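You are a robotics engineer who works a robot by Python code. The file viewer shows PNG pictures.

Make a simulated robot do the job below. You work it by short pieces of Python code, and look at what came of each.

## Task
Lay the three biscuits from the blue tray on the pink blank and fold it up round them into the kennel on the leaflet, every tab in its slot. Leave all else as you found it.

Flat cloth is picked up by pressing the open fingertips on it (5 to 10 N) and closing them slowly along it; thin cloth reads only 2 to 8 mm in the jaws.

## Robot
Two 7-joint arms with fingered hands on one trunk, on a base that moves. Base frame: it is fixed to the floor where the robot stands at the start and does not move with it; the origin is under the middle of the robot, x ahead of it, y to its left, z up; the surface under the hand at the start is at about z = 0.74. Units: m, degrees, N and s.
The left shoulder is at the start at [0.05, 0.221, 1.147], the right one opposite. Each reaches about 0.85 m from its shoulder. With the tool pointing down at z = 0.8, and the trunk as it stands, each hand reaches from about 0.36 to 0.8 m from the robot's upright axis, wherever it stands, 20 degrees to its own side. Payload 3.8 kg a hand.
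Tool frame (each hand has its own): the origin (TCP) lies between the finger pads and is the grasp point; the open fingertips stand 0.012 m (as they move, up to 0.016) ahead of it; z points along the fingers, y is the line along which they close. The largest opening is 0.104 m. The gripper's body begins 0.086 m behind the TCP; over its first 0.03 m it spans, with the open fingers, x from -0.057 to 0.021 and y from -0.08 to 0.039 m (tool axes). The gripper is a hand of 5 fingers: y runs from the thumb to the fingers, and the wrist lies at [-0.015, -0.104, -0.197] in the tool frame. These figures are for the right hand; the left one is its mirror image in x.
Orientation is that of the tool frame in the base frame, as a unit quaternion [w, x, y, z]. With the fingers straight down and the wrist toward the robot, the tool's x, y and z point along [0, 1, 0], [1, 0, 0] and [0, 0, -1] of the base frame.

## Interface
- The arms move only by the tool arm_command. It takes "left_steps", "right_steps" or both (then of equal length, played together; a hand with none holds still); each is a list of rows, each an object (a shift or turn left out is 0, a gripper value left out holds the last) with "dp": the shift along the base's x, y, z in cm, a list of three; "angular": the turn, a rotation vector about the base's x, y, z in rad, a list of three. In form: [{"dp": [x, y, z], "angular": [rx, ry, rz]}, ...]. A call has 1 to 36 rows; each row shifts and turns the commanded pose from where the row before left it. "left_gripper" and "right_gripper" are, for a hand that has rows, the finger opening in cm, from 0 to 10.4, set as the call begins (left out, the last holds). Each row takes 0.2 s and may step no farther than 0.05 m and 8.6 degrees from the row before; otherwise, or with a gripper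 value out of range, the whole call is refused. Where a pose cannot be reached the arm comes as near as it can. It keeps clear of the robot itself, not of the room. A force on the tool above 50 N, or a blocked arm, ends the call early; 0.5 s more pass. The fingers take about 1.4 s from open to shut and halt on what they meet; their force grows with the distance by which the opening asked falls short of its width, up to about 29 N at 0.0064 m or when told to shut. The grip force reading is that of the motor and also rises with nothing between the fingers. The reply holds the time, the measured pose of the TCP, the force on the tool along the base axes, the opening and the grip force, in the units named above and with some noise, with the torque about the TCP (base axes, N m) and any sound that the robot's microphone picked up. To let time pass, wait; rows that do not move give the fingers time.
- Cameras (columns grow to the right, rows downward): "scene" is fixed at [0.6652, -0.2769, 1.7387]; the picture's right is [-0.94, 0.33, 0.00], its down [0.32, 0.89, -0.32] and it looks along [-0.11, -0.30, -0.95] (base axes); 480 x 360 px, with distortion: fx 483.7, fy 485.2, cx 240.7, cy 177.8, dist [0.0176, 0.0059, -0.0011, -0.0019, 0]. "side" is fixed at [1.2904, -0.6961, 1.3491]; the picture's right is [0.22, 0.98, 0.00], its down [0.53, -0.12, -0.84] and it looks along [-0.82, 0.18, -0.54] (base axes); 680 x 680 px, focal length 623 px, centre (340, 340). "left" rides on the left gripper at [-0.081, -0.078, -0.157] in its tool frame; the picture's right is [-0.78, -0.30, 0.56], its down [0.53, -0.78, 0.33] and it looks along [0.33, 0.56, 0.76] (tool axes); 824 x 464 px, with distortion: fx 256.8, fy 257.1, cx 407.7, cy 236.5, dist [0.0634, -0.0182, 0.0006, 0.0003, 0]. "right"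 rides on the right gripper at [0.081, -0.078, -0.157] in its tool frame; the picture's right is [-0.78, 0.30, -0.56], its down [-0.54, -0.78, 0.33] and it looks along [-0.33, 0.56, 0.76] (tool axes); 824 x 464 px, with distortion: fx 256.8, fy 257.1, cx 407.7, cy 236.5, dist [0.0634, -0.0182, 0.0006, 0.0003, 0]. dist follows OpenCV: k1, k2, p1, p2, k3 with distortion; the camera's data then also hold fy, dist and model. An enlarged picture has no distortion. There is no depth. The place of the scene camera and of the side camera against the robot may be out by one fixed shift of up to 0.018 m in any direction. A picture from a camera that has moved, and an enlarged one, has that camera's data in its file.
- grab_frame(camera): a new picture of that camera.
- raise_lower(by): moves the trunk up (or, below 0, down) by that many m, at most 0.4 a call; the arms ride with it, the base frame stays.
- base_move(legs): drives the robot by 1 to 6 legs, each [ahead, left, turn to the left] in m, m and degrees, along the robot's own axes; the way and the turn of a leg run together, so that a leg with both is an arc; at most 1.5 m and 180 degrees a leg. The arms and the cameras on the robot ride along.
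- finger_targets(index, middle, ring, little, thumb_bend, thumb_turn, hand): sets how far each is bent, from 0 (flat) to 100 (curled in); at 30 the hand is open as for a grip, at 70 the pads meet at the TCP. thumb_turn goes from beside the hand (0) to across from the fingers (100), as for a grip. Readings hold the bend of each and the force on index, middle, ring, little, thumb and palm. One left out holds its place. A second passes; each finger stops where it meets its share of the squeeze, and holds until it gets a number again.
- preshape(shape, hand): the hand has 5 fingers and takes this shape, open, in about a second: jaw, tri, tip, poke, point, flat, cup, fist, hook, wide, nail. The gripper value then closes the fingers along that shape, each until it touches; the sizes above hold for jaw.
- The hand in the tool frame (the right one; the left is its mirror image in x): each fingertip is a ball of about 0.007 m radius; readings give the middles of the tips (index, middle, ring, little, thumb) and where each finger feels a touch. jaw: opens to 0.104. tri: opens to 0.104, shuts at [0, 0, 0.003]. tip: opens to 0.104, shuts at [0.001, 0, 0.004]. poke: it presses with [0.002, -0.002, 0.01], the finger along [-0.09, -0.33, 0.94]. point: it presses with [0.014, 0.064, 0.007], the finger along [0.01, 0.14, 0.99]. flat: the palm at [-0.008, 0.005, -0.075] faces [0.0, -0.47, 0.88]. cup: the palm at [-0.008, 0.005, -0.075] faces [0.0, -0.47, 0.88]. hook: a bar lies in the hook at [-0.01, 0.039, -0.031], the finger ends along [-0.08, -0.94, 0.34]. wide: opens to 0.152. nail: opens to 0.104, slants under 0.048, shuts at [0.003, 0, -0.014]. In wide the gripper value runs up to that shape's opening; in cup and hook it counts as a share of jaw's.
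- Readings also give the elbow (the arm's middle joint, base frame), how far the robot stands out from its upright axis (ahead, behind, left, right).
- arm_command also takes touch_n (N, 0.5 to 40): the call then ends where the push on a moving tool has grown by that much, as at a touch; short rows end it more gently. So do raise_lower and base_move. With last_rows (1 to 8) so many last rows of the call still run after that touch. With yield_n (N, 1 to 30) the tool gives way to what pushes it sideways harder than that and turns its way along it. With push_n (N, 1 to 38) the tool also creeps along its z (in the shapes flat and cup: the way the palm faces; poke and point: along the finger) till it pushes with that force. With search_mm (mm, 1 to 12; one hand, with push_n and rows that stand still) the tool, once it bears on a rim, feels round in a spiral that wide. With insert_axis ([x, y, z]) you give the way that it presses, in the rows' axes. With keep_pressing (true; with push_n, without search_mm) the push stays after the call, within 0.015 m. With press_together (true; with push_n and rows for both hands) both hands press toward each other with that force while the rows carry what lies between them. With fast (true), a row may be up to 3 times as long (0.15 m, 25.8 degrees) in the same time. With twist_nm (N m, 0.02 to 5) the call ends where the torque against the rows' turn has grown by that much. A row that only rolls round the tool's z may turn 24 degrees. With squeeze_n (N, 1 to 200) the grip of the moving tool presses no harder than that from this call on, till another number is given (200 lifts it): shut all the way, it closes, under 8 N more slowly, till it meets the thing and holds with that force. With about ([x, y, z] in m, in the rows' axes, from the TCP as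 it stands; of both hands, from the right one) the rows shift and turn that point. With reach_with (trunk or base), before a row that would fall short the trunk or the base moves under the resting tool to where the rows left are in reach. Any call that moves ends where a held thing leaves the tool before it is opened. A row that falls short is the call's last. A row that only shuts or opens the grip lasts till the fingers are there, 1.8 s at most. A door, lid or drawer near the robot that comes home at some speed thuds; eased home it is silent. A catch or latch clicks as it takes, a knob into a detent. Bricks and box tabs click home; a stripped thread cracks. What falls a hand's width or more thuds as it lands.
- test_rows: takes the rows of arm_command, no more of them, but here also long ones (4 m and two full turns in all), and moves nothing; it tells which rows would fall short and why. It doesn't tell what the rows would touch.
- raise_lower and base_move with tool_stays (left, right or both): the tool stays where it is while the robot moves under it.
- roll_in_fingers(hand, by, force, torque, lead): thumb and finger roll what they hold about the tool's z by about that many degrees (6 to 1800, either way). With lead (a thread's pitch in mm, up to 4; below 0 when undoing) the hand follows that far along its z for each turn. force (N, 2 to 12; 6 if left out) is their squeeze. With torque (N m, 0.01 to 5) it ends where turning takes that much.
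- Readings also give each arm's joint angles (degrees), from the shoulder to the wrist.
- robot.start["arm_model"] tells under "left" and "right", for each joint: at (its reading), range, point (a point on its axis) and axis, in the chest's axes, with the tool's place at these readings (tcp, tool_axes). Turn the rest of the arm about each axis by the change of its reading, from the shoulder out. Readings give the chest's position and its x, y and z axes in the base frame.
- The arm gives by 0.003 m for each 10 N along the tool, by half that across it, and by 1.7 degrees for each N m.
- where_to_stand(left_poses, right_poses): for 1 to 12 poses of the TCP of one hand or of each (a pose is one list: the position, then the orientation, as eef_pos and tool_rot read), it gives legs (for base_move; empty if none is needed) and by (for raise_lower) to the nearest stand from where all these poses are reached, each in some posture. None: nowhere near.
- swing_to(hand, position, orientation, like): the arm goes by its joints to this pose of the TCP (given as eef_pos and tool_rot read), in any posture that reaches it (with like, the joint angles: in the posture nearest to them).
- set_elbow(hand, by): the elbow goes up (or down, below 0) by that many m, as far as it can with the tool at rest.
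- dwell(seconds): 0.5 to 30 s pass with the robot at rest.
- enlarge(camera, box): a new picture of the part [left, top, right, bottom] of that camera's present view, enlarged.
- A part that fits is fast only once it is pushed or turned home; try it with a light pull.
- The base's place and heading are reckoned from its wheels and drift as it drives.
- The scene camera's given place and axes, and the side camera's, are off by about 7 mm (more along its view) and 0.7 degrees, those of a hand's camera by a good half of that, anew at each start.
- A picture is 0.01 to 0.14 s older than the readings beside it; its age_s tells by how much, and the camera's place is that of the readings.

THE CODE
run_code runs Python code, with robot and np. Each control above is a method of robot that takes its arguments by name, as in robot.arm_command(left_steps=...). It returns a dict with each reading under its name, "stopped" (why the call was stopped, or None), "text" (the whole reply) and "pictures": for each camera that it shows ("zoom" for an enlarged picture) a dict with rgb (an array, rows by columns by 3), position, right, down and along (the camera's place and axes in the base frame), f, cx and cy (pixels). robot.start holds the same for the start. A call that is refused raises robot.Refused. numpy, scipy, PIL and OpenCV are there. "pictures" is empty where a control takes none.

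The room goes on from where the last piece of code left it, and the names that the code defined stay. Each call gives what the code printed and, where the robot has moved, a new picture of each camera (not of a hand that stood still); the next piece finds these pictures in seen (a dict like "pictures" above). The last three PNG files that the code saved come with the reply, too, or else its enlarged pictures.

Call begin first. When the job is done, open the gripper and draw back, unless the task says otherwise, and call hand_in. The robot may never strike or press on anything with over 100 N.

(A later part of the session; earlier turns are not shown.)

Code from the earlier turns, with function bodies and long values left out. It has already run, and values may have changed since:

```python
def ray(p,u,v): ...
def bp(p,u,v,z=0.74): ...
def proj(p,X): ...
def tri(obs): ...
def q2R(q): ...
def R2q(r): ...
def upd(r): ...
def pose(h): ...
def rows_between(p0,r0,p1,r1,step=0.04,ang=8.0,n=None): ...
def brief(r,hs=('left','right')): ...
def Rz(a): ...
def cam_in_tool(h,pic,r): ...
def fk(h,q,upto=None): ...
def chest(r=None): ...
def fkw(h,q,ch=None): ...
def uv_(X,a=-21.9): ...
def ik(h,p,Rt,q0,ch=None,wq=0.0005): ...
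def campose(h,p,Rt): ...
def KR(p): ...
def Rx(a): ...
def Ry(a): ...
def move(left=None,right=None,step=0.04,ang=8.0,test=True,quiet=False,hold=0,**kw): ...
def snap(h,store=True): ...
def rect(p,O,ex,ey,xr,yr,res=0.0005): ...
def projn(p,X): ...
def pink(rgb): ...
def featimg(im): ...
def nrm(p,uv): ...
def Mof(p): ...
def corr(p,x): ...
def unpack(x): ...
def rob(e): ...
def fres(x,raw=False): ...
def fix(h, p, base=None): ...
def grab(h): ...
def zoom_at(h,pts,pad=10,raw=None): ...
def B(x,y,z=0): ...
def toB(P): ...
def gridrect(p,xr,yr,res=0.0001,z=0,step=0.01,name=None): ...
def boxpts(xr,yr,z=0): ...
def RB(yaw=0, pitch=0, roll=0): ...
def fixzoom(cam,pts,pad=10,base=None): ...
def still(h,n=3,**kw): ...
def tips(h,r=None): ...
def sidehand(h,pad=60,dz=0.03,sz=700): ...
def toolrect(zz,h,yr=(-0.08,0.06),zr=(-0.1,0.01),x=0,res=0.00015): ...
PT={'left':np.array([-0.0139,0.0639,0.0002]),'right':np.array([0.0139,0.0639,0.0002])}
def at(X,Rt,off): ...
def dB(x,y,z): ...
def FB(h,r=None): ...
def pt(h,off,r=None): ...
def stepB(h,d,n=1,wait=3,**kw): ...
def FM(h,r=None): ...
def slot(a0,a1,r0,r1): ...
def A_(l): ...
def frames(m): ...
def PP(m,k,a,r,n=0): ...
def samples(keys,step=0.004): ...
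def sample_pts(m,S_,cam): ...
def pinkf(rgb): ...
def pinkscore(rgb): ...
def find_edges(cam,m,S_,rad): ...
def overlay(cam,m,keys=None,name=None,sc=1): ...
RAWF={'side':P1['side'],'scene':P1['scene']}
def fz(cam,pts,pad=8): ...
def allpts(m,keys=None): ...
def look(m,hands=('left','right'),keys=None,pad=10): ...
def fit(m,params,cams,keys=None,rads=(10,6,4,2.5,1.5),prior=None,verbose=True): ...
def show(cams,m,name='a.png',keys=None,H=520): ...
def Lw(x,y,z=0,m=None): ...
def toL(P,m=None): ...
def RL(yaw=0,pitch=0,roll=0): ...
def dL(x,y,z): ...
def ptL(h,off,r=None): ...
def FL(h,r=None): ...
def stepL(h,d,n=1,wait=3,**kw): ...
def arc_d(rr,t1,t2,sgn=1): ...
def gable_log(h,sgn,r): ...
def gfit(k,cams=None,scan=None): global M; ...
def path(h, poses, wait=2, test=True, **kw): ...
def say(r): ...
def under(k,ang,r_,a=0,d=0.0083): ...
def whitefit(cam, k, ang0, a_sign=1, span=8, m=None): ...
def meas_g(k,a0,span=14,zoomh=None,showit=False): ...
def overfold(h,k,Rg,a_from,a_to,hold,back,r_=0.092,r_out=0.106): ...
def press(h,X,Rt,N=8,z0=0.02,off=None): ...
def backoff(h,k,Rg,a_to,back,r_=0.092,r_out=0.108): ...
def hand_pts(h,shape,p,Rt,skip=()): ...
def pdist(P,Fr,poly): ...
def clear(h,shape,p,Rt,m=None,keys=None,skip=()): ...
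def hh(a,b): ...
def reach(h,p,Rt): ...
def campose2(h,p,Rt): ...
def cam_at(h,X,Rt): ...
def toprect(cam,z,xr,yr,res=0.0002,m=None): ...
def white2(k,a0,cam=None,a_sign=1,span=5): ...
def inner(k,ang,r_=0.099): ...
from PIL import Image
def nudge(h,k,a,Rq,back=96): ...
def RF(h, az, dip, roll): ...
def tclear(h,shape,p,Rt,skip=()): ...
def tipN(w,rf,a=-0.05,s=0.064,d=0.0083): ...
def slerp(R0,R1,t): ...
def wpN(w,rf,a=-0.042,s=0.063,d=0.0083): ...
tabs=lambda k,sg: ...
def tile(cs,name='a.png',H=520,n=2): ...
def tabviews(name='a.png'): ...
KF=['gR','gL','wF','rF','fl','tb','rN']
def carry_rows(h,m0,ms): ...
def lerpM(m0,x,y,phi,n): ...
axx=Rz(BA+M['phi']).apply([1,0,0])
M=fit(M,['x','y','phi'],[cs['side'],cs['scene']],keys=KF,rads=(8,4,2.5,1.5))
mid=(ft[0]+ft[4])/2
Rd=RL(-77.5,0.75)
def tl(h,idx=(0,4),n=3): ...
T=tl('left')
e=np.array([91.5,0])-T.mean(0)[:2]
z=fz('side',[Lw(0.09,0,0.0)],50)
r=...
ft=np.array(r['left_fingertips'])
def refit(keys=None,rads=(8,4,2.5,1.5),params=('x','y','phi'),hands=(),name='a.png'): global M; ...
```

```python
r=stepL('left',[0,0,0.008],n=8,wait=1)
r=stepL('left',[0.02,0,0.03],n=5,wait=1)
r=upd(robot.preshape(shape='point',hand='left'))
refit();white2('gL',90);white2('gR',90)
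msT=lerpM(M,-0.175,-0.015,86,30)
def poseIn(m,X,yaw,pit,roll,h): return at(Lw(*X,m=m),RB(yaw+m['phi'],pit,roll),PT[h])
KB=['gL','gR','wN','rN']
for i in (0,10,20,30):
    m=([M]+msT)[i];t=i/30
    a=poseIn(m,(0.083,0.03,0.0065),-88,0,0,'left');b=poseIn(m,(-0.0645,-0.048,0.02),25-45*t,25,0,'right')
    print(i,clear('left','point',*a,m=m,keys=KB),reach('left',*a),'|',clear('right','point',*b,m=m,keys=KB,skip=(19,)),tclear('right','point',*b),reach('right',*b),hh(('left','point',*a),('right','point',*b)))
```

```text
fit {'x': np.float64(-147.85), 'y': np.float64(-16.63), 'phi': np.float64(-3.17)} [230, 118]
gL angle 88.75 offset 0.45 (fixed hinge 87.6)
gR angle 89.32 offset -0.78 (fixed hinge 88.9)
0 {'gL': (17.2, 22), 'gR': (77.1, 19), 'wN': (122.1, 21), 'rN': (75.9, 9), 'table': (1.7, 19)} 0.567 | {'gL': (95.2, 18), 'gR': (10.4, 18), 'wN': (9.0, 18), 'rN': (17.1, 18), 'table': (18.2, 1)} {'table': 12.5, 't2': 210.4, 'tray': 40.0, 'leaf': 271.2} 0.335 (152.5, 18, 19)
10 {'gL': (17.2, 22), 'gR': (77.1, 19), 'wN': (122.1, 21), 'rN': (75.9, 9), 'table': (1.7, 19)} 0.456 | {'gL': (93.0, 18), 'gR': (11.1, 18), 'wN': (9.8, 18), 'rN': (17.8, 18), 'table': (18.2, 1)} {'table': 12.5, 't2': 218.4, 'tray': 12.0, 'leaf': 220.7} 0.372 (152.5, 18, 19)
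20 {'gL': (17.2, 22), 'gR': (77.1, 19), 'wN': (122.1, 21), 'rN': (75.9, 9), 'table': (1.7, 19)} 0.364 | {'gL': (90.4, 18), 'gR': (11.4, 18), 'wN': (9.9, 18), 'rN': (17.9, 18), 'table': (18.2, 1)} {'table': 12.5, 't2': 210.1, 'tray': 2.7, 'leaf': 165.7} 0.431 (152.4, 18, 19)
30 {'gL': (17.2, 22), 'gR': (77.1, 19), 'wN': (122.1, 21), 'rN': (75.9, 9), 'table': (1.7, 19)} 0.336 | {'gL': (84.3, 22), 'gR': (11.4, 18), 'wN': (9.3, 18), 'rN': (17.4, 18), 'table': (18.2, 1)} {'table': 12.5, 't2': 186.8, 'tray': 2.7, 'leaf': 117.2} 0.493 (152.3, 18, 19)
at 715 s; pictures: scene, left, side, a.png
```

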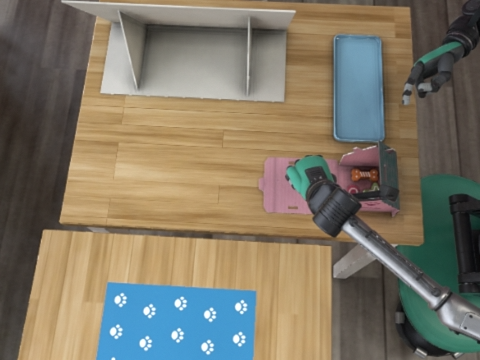

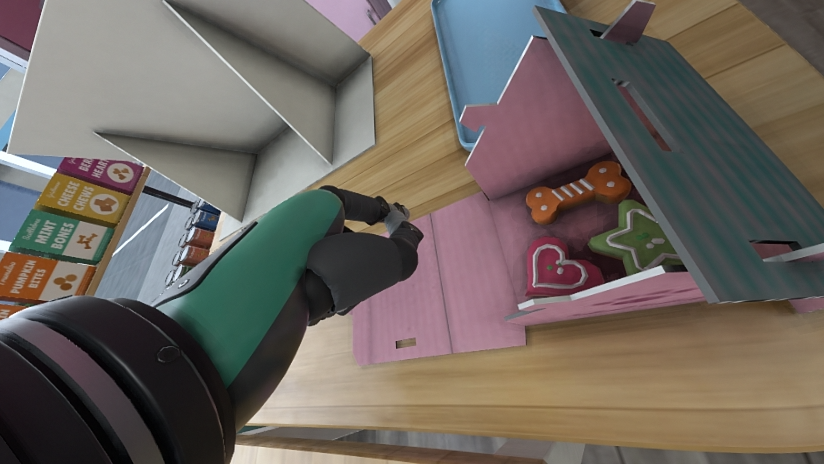

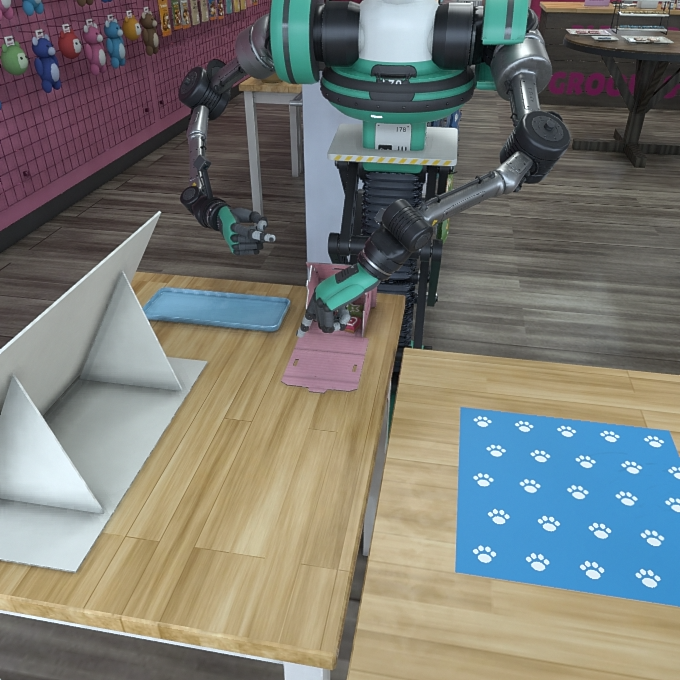

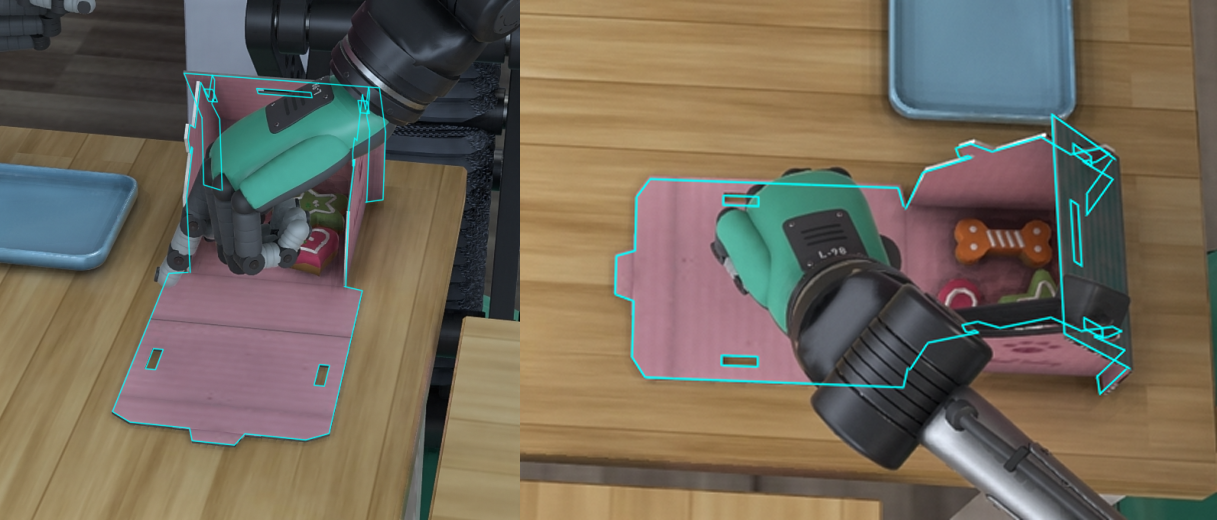

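```python
XR=(-0.0645,-0.048,0.027)
for i in (0,10,20,30):
    m=([M]+msT)[i];t=i/30
    b=poseIn(m,XR,20-35*t,12,0,'right')
    print(i,clear('right','point',*b,m=m,keys=KB,skip=(19,)),tclear('right','point',*b),reach('right',*b))
r=path('left',[poseIn(M,(0.095,0.03,0.04),-88,0,0,'left')],wait=1,_step=0.015)
press('left',Lw(0.083,0.03,0.0065),RL(-88),N=5,z0=0.012)
p,R0=pose('right');R1=RL(20,12)
W=[at(Lw(-0.09,-0.12,0.11),slerp(R0,R1,0.4),PT['right']),at(Lw(-0.09,-0.08,0.07),slerp(R0,R1,0.8),PT['right']),at(Lw(-0.082,-0.048,0.03),R1,PT['right'])]
for w in W: print(clear('right','point',*w,keys=KB),tclear('right','point',*w),reach('right',*w))
r=path('right',W,wait=2,_step=0.02)
cs=refit();white2('gL',90);white2('gR',90);print(tl('left',(0,)),tl('right',(0,)))
```

```text
0 {'gL': (92.9, 18), 'gR': (7.4, 18), 'wN': (6.1, 18), 'rN': (9.3, 18), 'table': (37.2, 18)} {'table': 19.6, 't2': 211.1, 'tray': 51.4, 'leaf': 268.4} 0.294
10 {'gL': (91.7, 18), 'gR': (7.7, 18), 'wN': (6.4, 18), 'rN': (9.5, 18), 'table': (37.2, 18)} {'table': 19.6, 't2': 219.1, 'tray': 25.6, 'leaf': 214.4} 0.334
20 {'gL': (90.5, 18), 'gR': (8.0, 18), 'wN': (6.4, 18), 'rN': (9.5, 18), 'table': (37.2, 18)} {'table': 19.6, 't2': 210.9, 'tray': 18.5, 'leaf': 156.6} 0.403
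30 {'gL': (87.3, 22), 'gR': (8.0, 18), 'wN': (6.2, 18), 'rN': (9.3, 18), 'table': (37.2, 18)} {'table': 19.6, 't2': 187.6, 'tray': 25.8, 'leaf': 112.5} 0.476
touch [83.4215 29.6723  8.4711]
pressing [83.3255 28.8912  3.9628] [-0.0125  1.3073  3.5   ] [4.8, 0.0, 0.0, 0.1, 0.1, 0.1]
{'gL': (171.6, 19), 'gR': (78.7, 19), 'wN': (79.9, 19), 'rN': (77.9, 19), 'table': (77.6, 6)} {'table': 77.2, 't2': 302.8, 'tray': 96.7, 'leaf': 264.4} 0.323
{'gL': (128.8, 19), 'gR': (41.4, 19), 'wN': (34.5, 19), 'rN': (34.5, 19), 'table': (65.1, 19)} {'table': 62.6, 't2': 259.7, 'tray': 64.8, 'leaf': 280.3} 0.267
{'gL': (94.3, 19), 'gR': (20.3, 19), 'wN': (18.9, 19), 'rN': (24.4, 18), 'table': (25.1, 19)} {'table': 22.6, 't2': 222.8, 'tray': 58.2, 'leaf': 285.4} 0.282
fit {'x': np.float64(-148.09), 'y': np.float64(-17.41), 'phi': np.float64(-3.27)} [284, 131]
gL angle 88.69 offset 0.60 (fixed hinge 88.4)
gR angle 88.94 offset -0.03 (fixed hinge 89.0)
[[83.7 30.4  5.5]] [[-83.9 -50.2  28.3]]
at 730 s; pictures: scene, right, left, side, a.png
```

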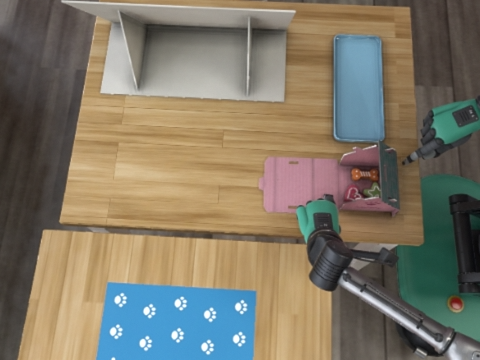

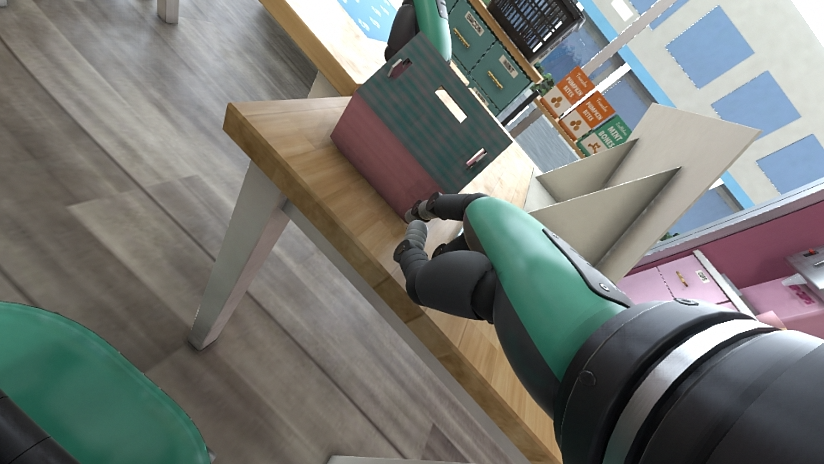

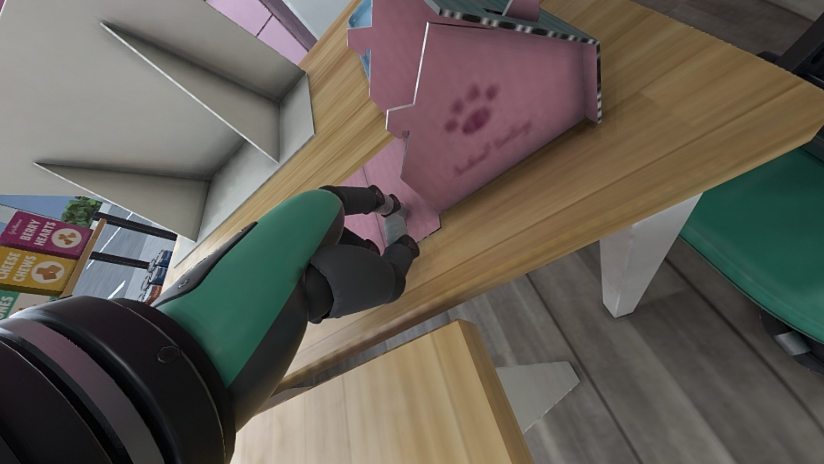

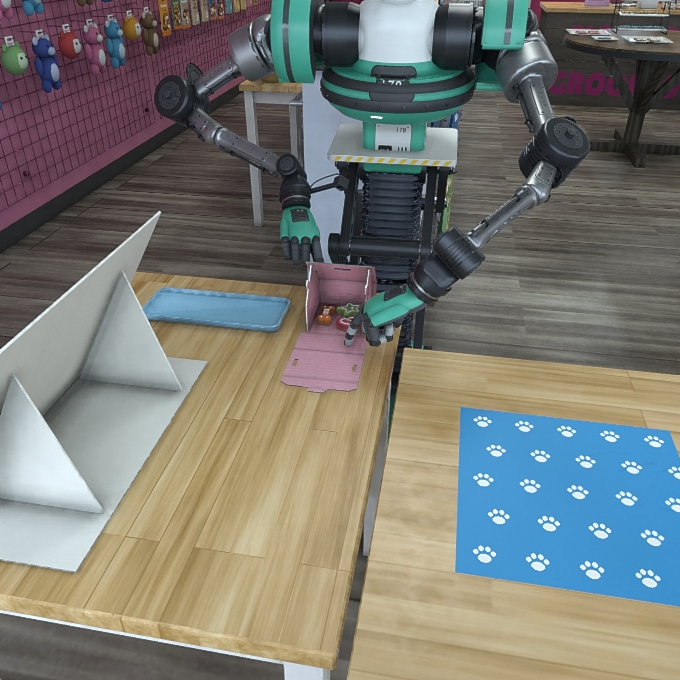

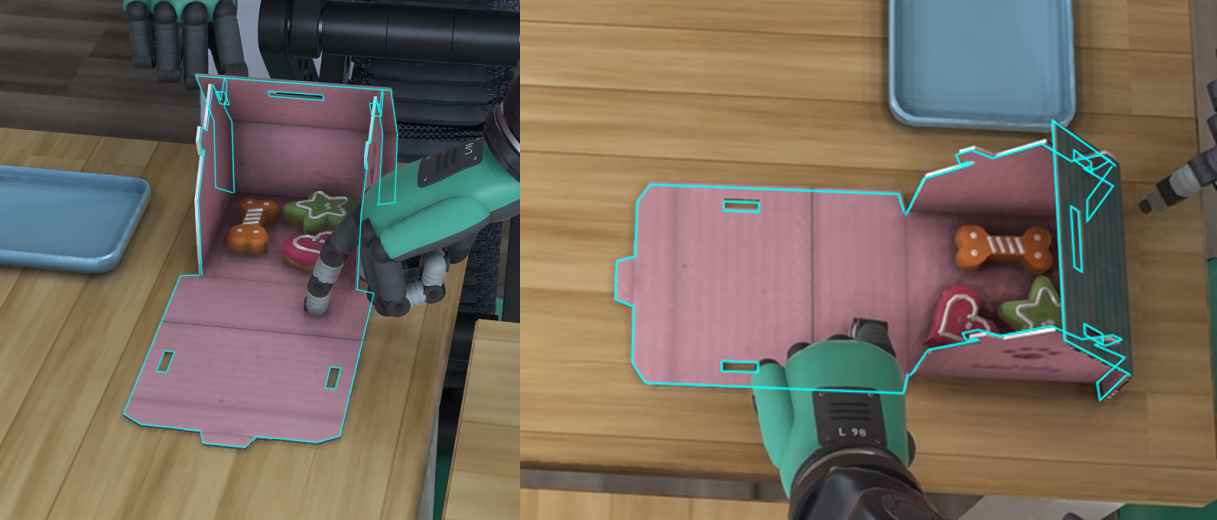

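```python
cr,raw=grab('right')
z1=zoom_at('right',PP(M,'rN',np.array([0.04,0.06]),np.array([0.03,0.055])),14,raw);z2=zoom_at('right',PP(M,'rN',np.array([-0.04,-0.06]),np.array([0.03,0.055])),14,raw)
z3=fz('scene',[Lw(-0.03,0.05,0.085)],15);z4=fz('side',[Lw(-0.0,0.05,0.085)],25)
tile([z1,z2,z3,z4])
```

```text
at 730 s; pictures: a.png
```

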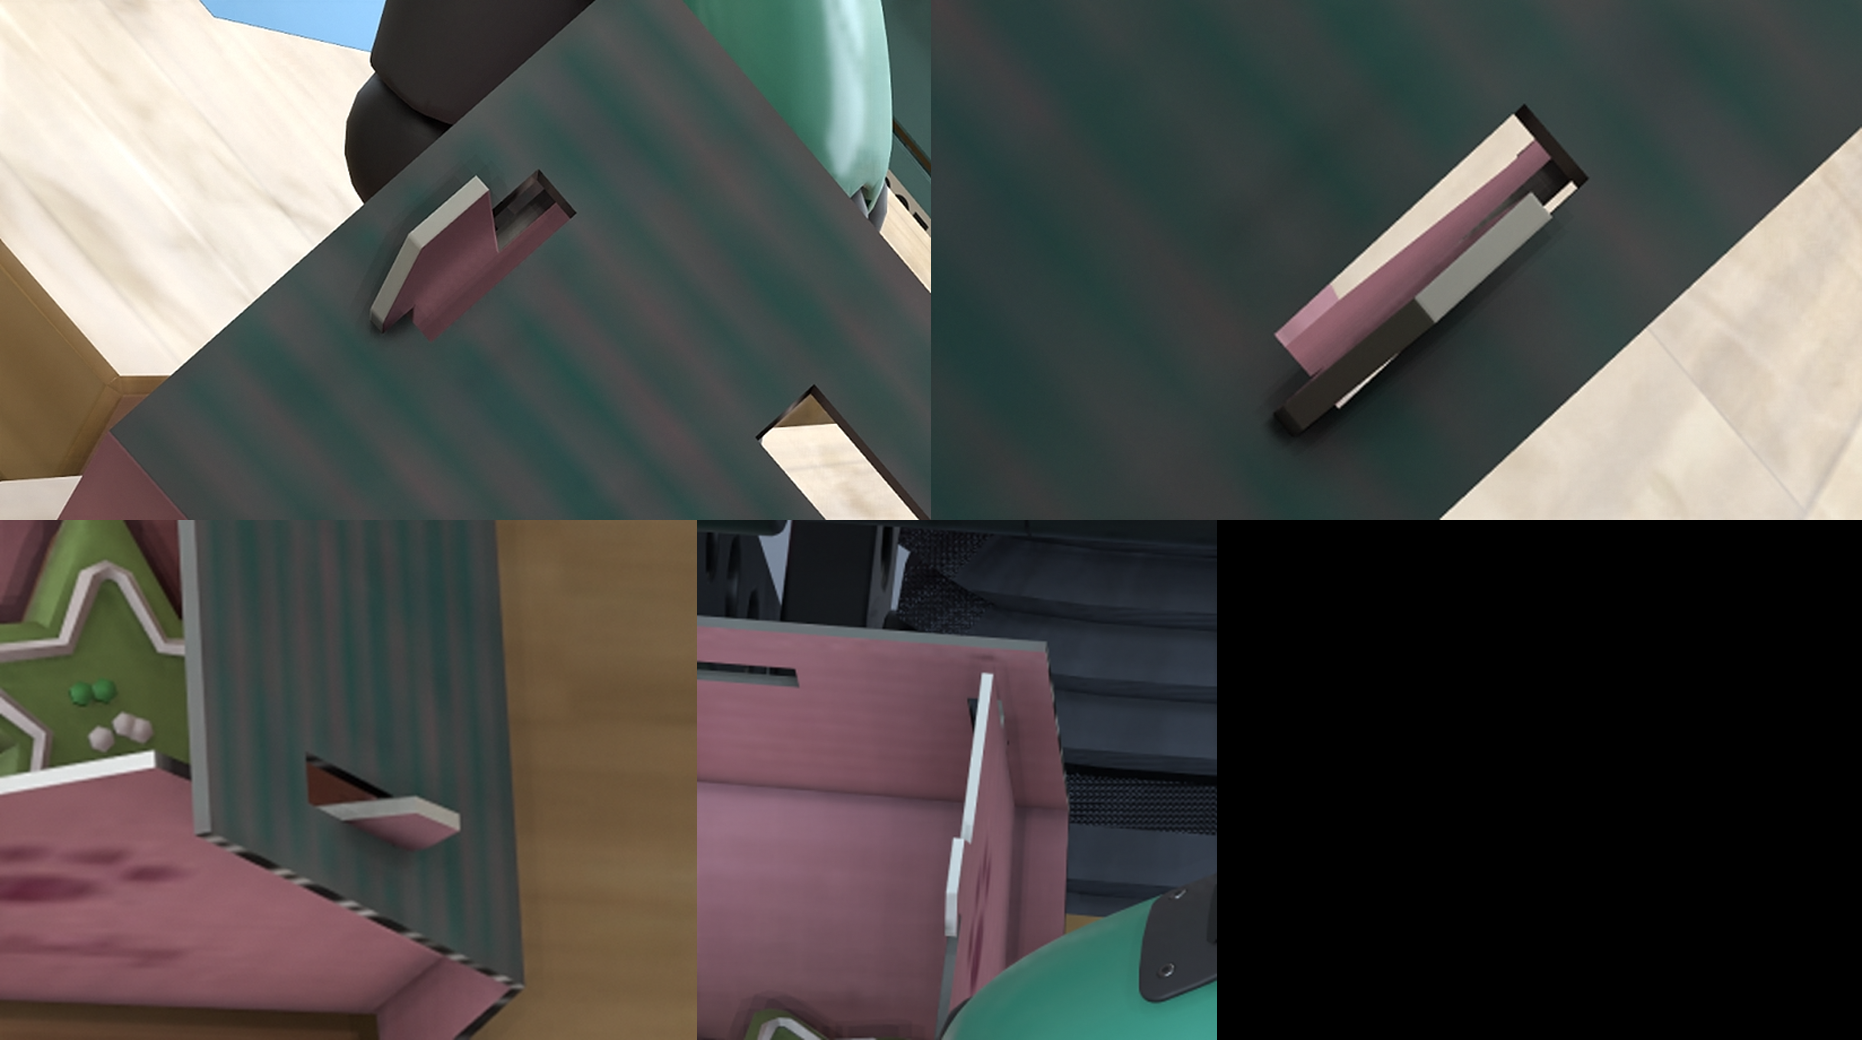

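```python
r=stepL('right',[0.014,0.002,-0.001],n=4,wait=1)
r=upd(robot.arm_command(right_steps=[{'dp':dL(0.0008,0,0)}]*10,touch_n=1.2));print(r['stopped'],toL(tips('right')[0])*1000,r['right_finger forces'])
def turn_rows(m0,ms,dyaw_r=-35/89):
    # both index tips ride with the box; right hand's yaw lags
    out={}
    for h in('left','right'):
        p,R0=pose(h);tp=toL(p+R0.apply(PT[h]),m0);rows=[];pp,rp=p,R0
        for m in ms:
            d=m['phi']-m0['phi'];R1=Rz(d*(1+(dyaw_r if h=='right' else 0)))*R0;p1=Lw(*tp,m=m)-R1.apply(PT[h])
            rows.append({'dp':[float(a) for a in (p1-pp)*100],'angular':[float(a) for a in (R1*rp.inv()).as_rotvec()]});pp,rp=p1,R1
        out[h+'_steps']=rows
    return out
def turn(x,y,phi,n):
    global M
    ms=lerpM(M,x,y,phi,n);a=turn_rows(M,ms)
    for k in a: a[k]+=[{'dp':[0,0,0]}]*3
    t=robot.test_rows(**a)['text']
    if 'would fall short' in t: print(t);raise RuntimeError
    r=upd(robot.arm_command(**a));say(r);M=dict(ms[-1])
    print(r['stopped'],'L',FL('left'),r['left_finger forces'][0],'R',FL('right'),r['right_finger forces'][0])
    r=still('left',4,push_n=4.5,keep_pressing=True)
turn(-0.155,-0.012,5,8)
turn(-0.162,-0.010,15,8)
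cs=refit();print(tl('left',(0,),1),tl('right',(0,),1))
```

```text
stopped in row 7 (right hand): the force on the tool changed by as much as was asked; the commanded pose now lies on the row's line, as far along as the tool got [-63.6448 -46.5268  28.4599] [0.1, 0.0, 0.0, 0.0, 0.0, 0.0]
None L [ 1.2356 -1.0823  4.82  ] 4.9 R [0.3283 0.0888 0.07  ] 0.0
None L [ 1.4084 -0.5963  4.15  ] 4.3 R [-0.3716  0.3483  0.    ] 0.6
fit {'x': np.float64(-160.36), 'y': np.float64(-9.74), 'phi': np.float64(12.63)} [290, 144]
[[79.9 32.   4.4]] [[-64.6 -49.7  28.9]]
at 741 s; pictures: scene, right, left, side, a.png
```

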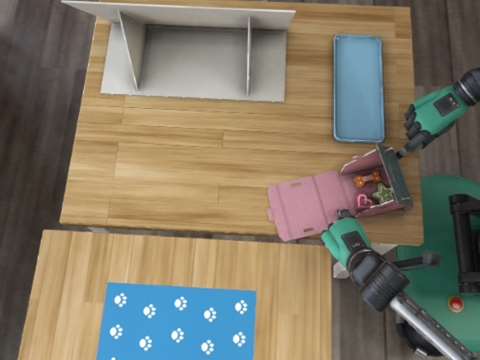

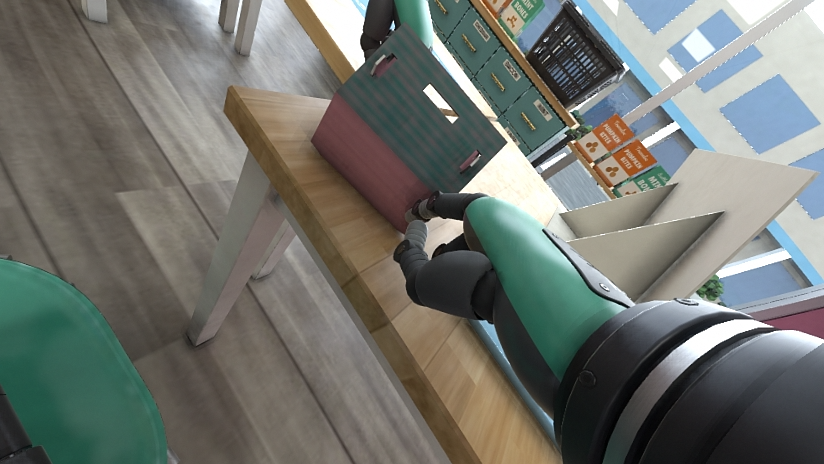

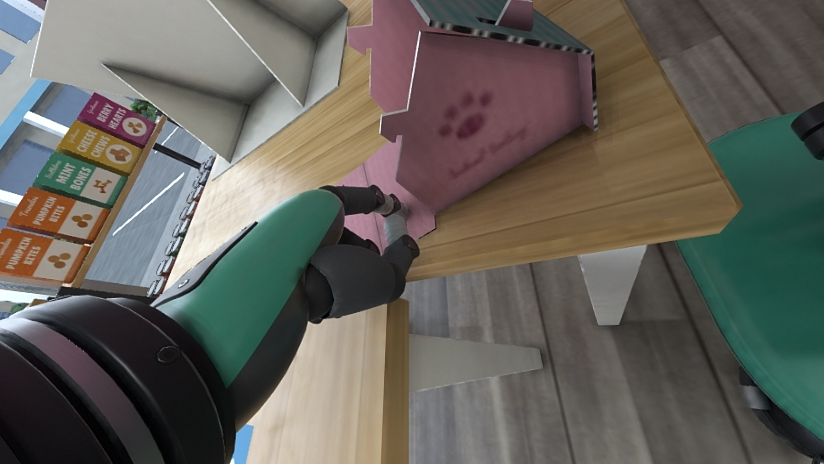

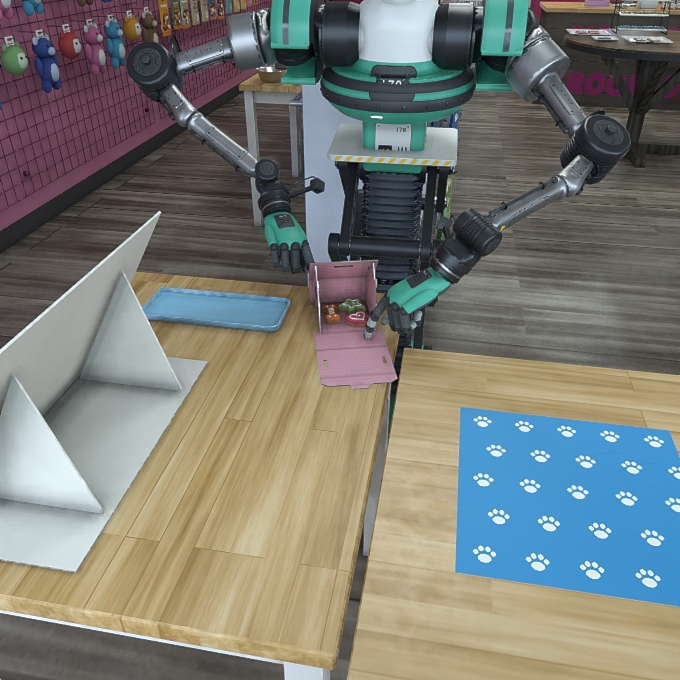

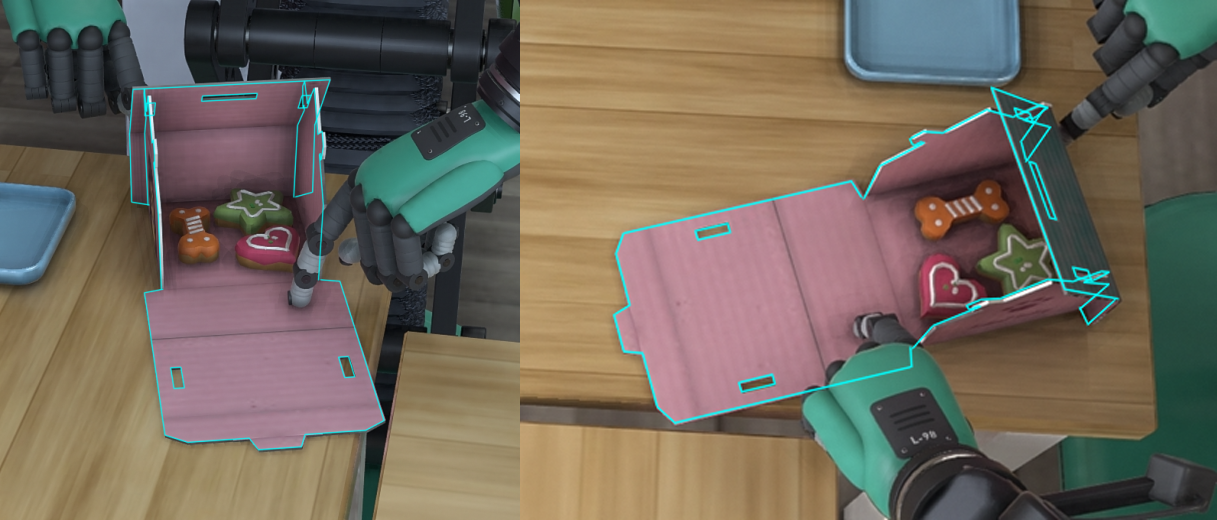

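```python
turn(-0.164,-0.009,21,10)
cs=refit();print(tl('left',(0,),1),tl('right',(0,),1))
```

```text
None L [ 0.4064 -0.9891  4.34  ] 4.4 R [-0.0222 -0.0491 -0.14  ] 0.0
fit {'x': np.float64(-163.22), 'y': np.float64(-9.8), 'phi': np.float64(20.33)} [288, 147]
[[77.2 34.7  4.3]] [[-63.4 -48.7  29. ]]
at 746 s; pictures: scene, right, left, side, a.png
```

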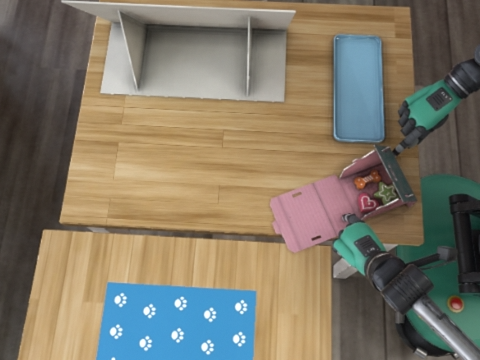

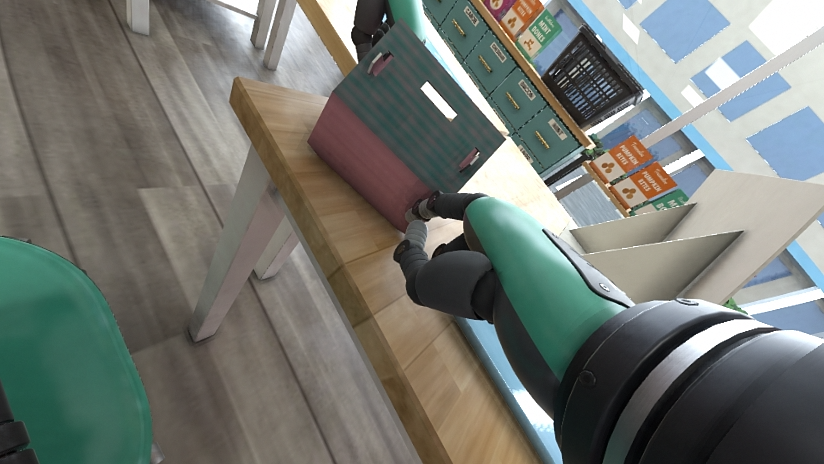

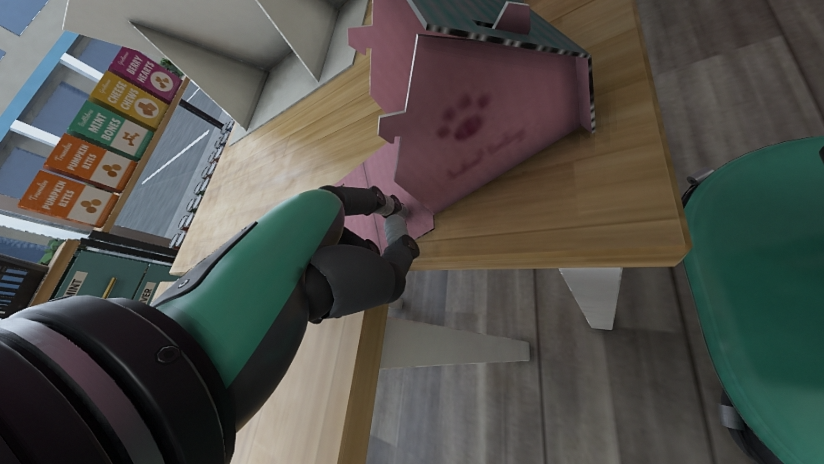

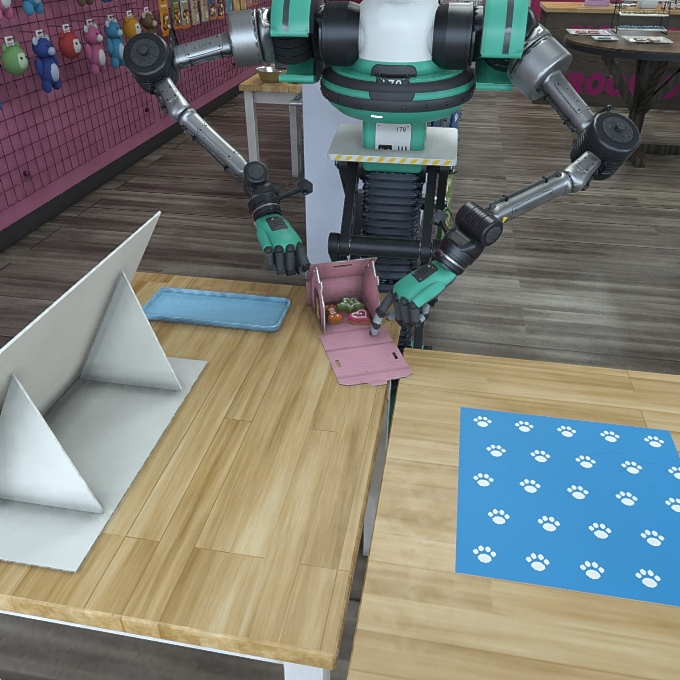

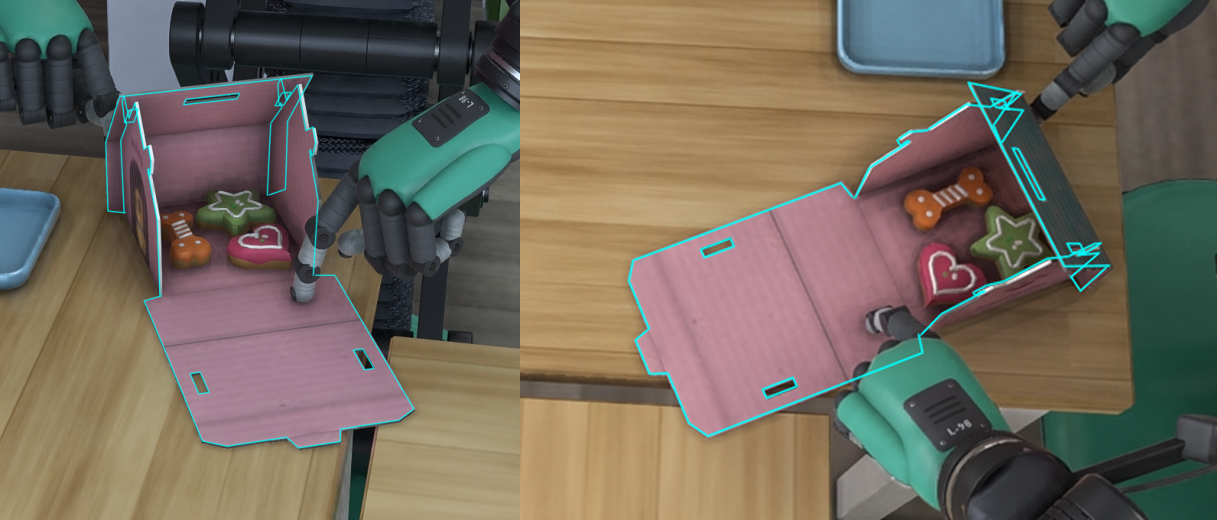

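```python
def reseat(X=(0.090,0.018)):
    r=stepL('left',[0,0,0.007],n=5,wait=0)
    e=np.array([X[0],X[1],0])-toL(tips('left')[0]);e[2]=0
    r=stepL('left',e,n=3,wait=2)
    r=upd(robot.arm_command(left_steps=[{'dp':[0,0,-0.12]}]*8,touch_n=2))
    r=still('left',5,push_n=4.5,keep_pressing=True)
for x,y,ph_ in((-0.168,-0.010,43),(-0.172,-0.012,65)):
    reseat();turn(x,y,ph_,18)
    cs=refit();print(tl('left',(0,),1),tl('right',(0,),1),clear('left','point',*pose('left'),keys=KB),tclear('right','point',*pose('right')))
```

```text
None L [ 0.5759 -0.9776  4.01  ] 4.6 R [-0.3272  0.2704 -0.17  ] 0.2
fit {'x': np.float64(-168.49), 'y': np.float64(-7.77), 'phi': np.float64(40.81)} [278, 145]
[[88.4 17.1  4.6]] [[-65.1 -52.   27.7]] {'gL': (16.9, 22), 'gR': (66.7, 19), 'wN': (118.0, 20), 'rN': (77.8, 9), 'table': (-0.0, 19)} {'table': 20.8, 't2': 213.6, 'tray': 25.9, 'leaf': 187.2}
None L [ 0.2544 -1.3155  2.92  ] 3.6 R [0.1204 0.0038 0.03  ] 0.2
fit {'x': np.float64(-174.51), 'y': np.float64(-10.77), 'phi': np.float64(63.96)} [265, 122]
[[89.9 12.7  6.3]] [[-62.2 -56.3  28.5]] {'gL': (16.3, 22), 'gR': (63.1, 19), 'wN': (116.3, 20), 'rN': (76.9, 9), 'table': (1.3, 19)} {'table': 21.6, 't2': 201.9, 'tray': 23.9, 'leaf': 136.8}
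at 770 s; pictures: scene, right, left, side, a.png
```

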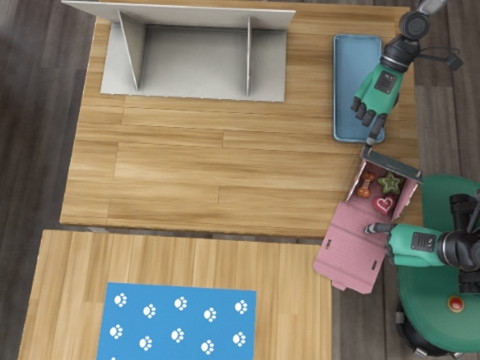

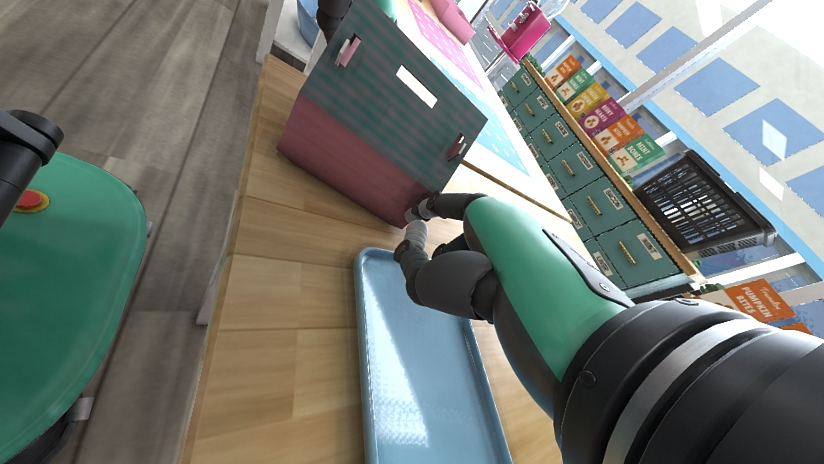

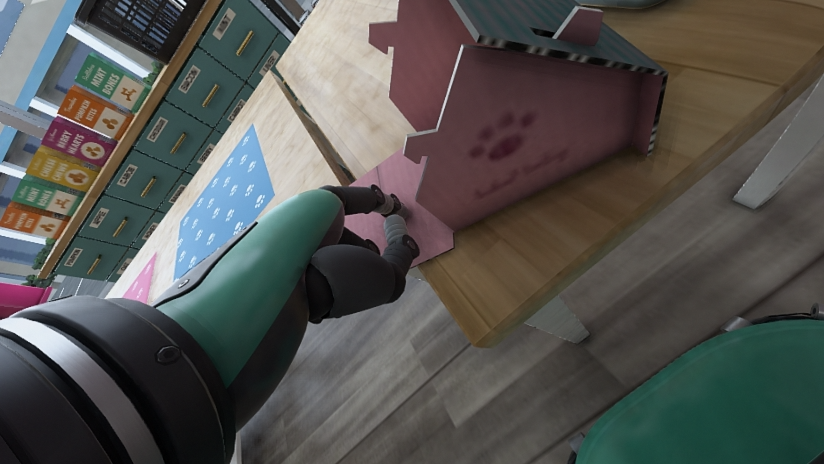

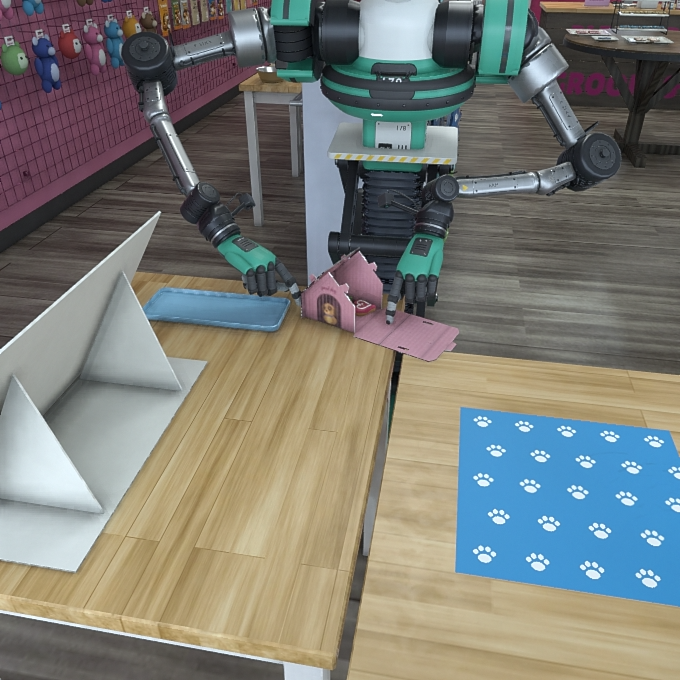

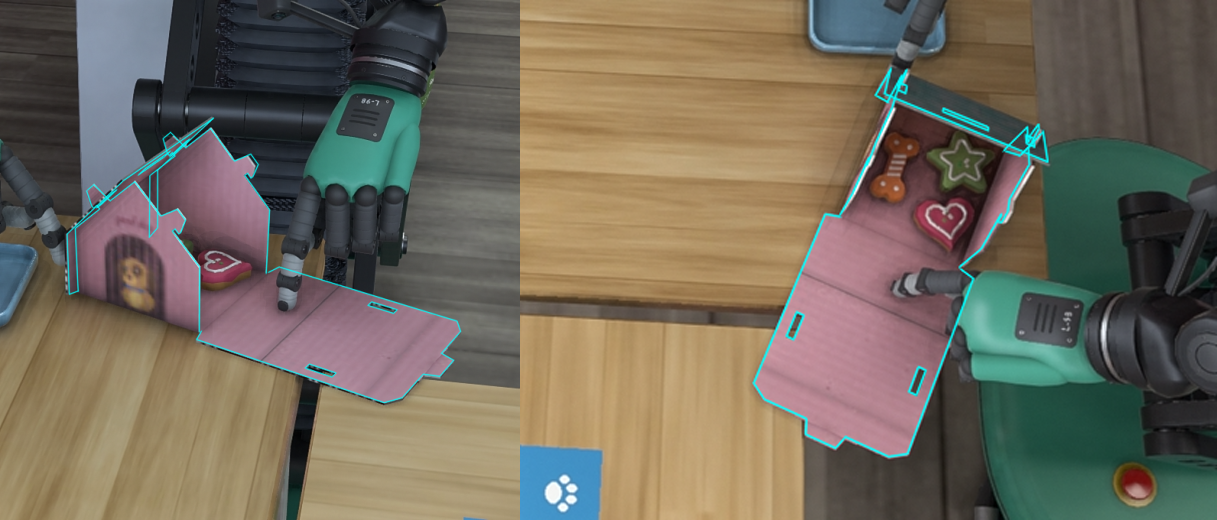

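```python
r=stepL('right',[-0.005,0,0],n=2,wait=0);r=stepL('right',[0,0.014,0],n=3,wait=1)
r=upd(robot.arm_command(right_steps=[{'dp':dL(0.001,0,0)}]*5+[{'dp':[0,0,0]}]*2));print(toL(tips('right')[0])*1000,r['right_finger forces'])
reseat((0.086,0.015));turn(-0.175,-0.016,90,22)
cs=refit();print(tl('left',(0,),1),tl('right',(0,),1),clear('left','point',*pose('left'),keys=KB),tclear('right','point',*pose('right')))
print(toB(RAWF['side']['position']),toB(RAWF['scene']['position']))
```

```text
[-61.7648 -42.7439  27.8169] [0.1, 0.0, 0.0, 0.1, 0.1, 0.0]
None L [ 1.2463 -1.3974  3.75  ] 3.3 R [-0.7526 -0.0824 -0.05  ] 0.6
fit {'x': np.float64(-179.58), 'y': np.float64(-13.54), 'phi': np.float64(87.44)} [193, 159]
[[81.3 14.1  3.2]] [[-64.5 -48.7  27.9]] {'gL': (6.0, 22), 'gR': (59.9, 19), 'wN': (104.8, 20), 'rN': (66.8, 9), 'table': (-0.8, 19)} {'table': 21.3, 't2': 183.9, 'tray': 27.1, 'leaf': 110.5}
[0.8384 0.0887 0.6071] [0.1126 0.2885 0.9967]
at 787 s; pictures: scene, right, left, side, a.png
```

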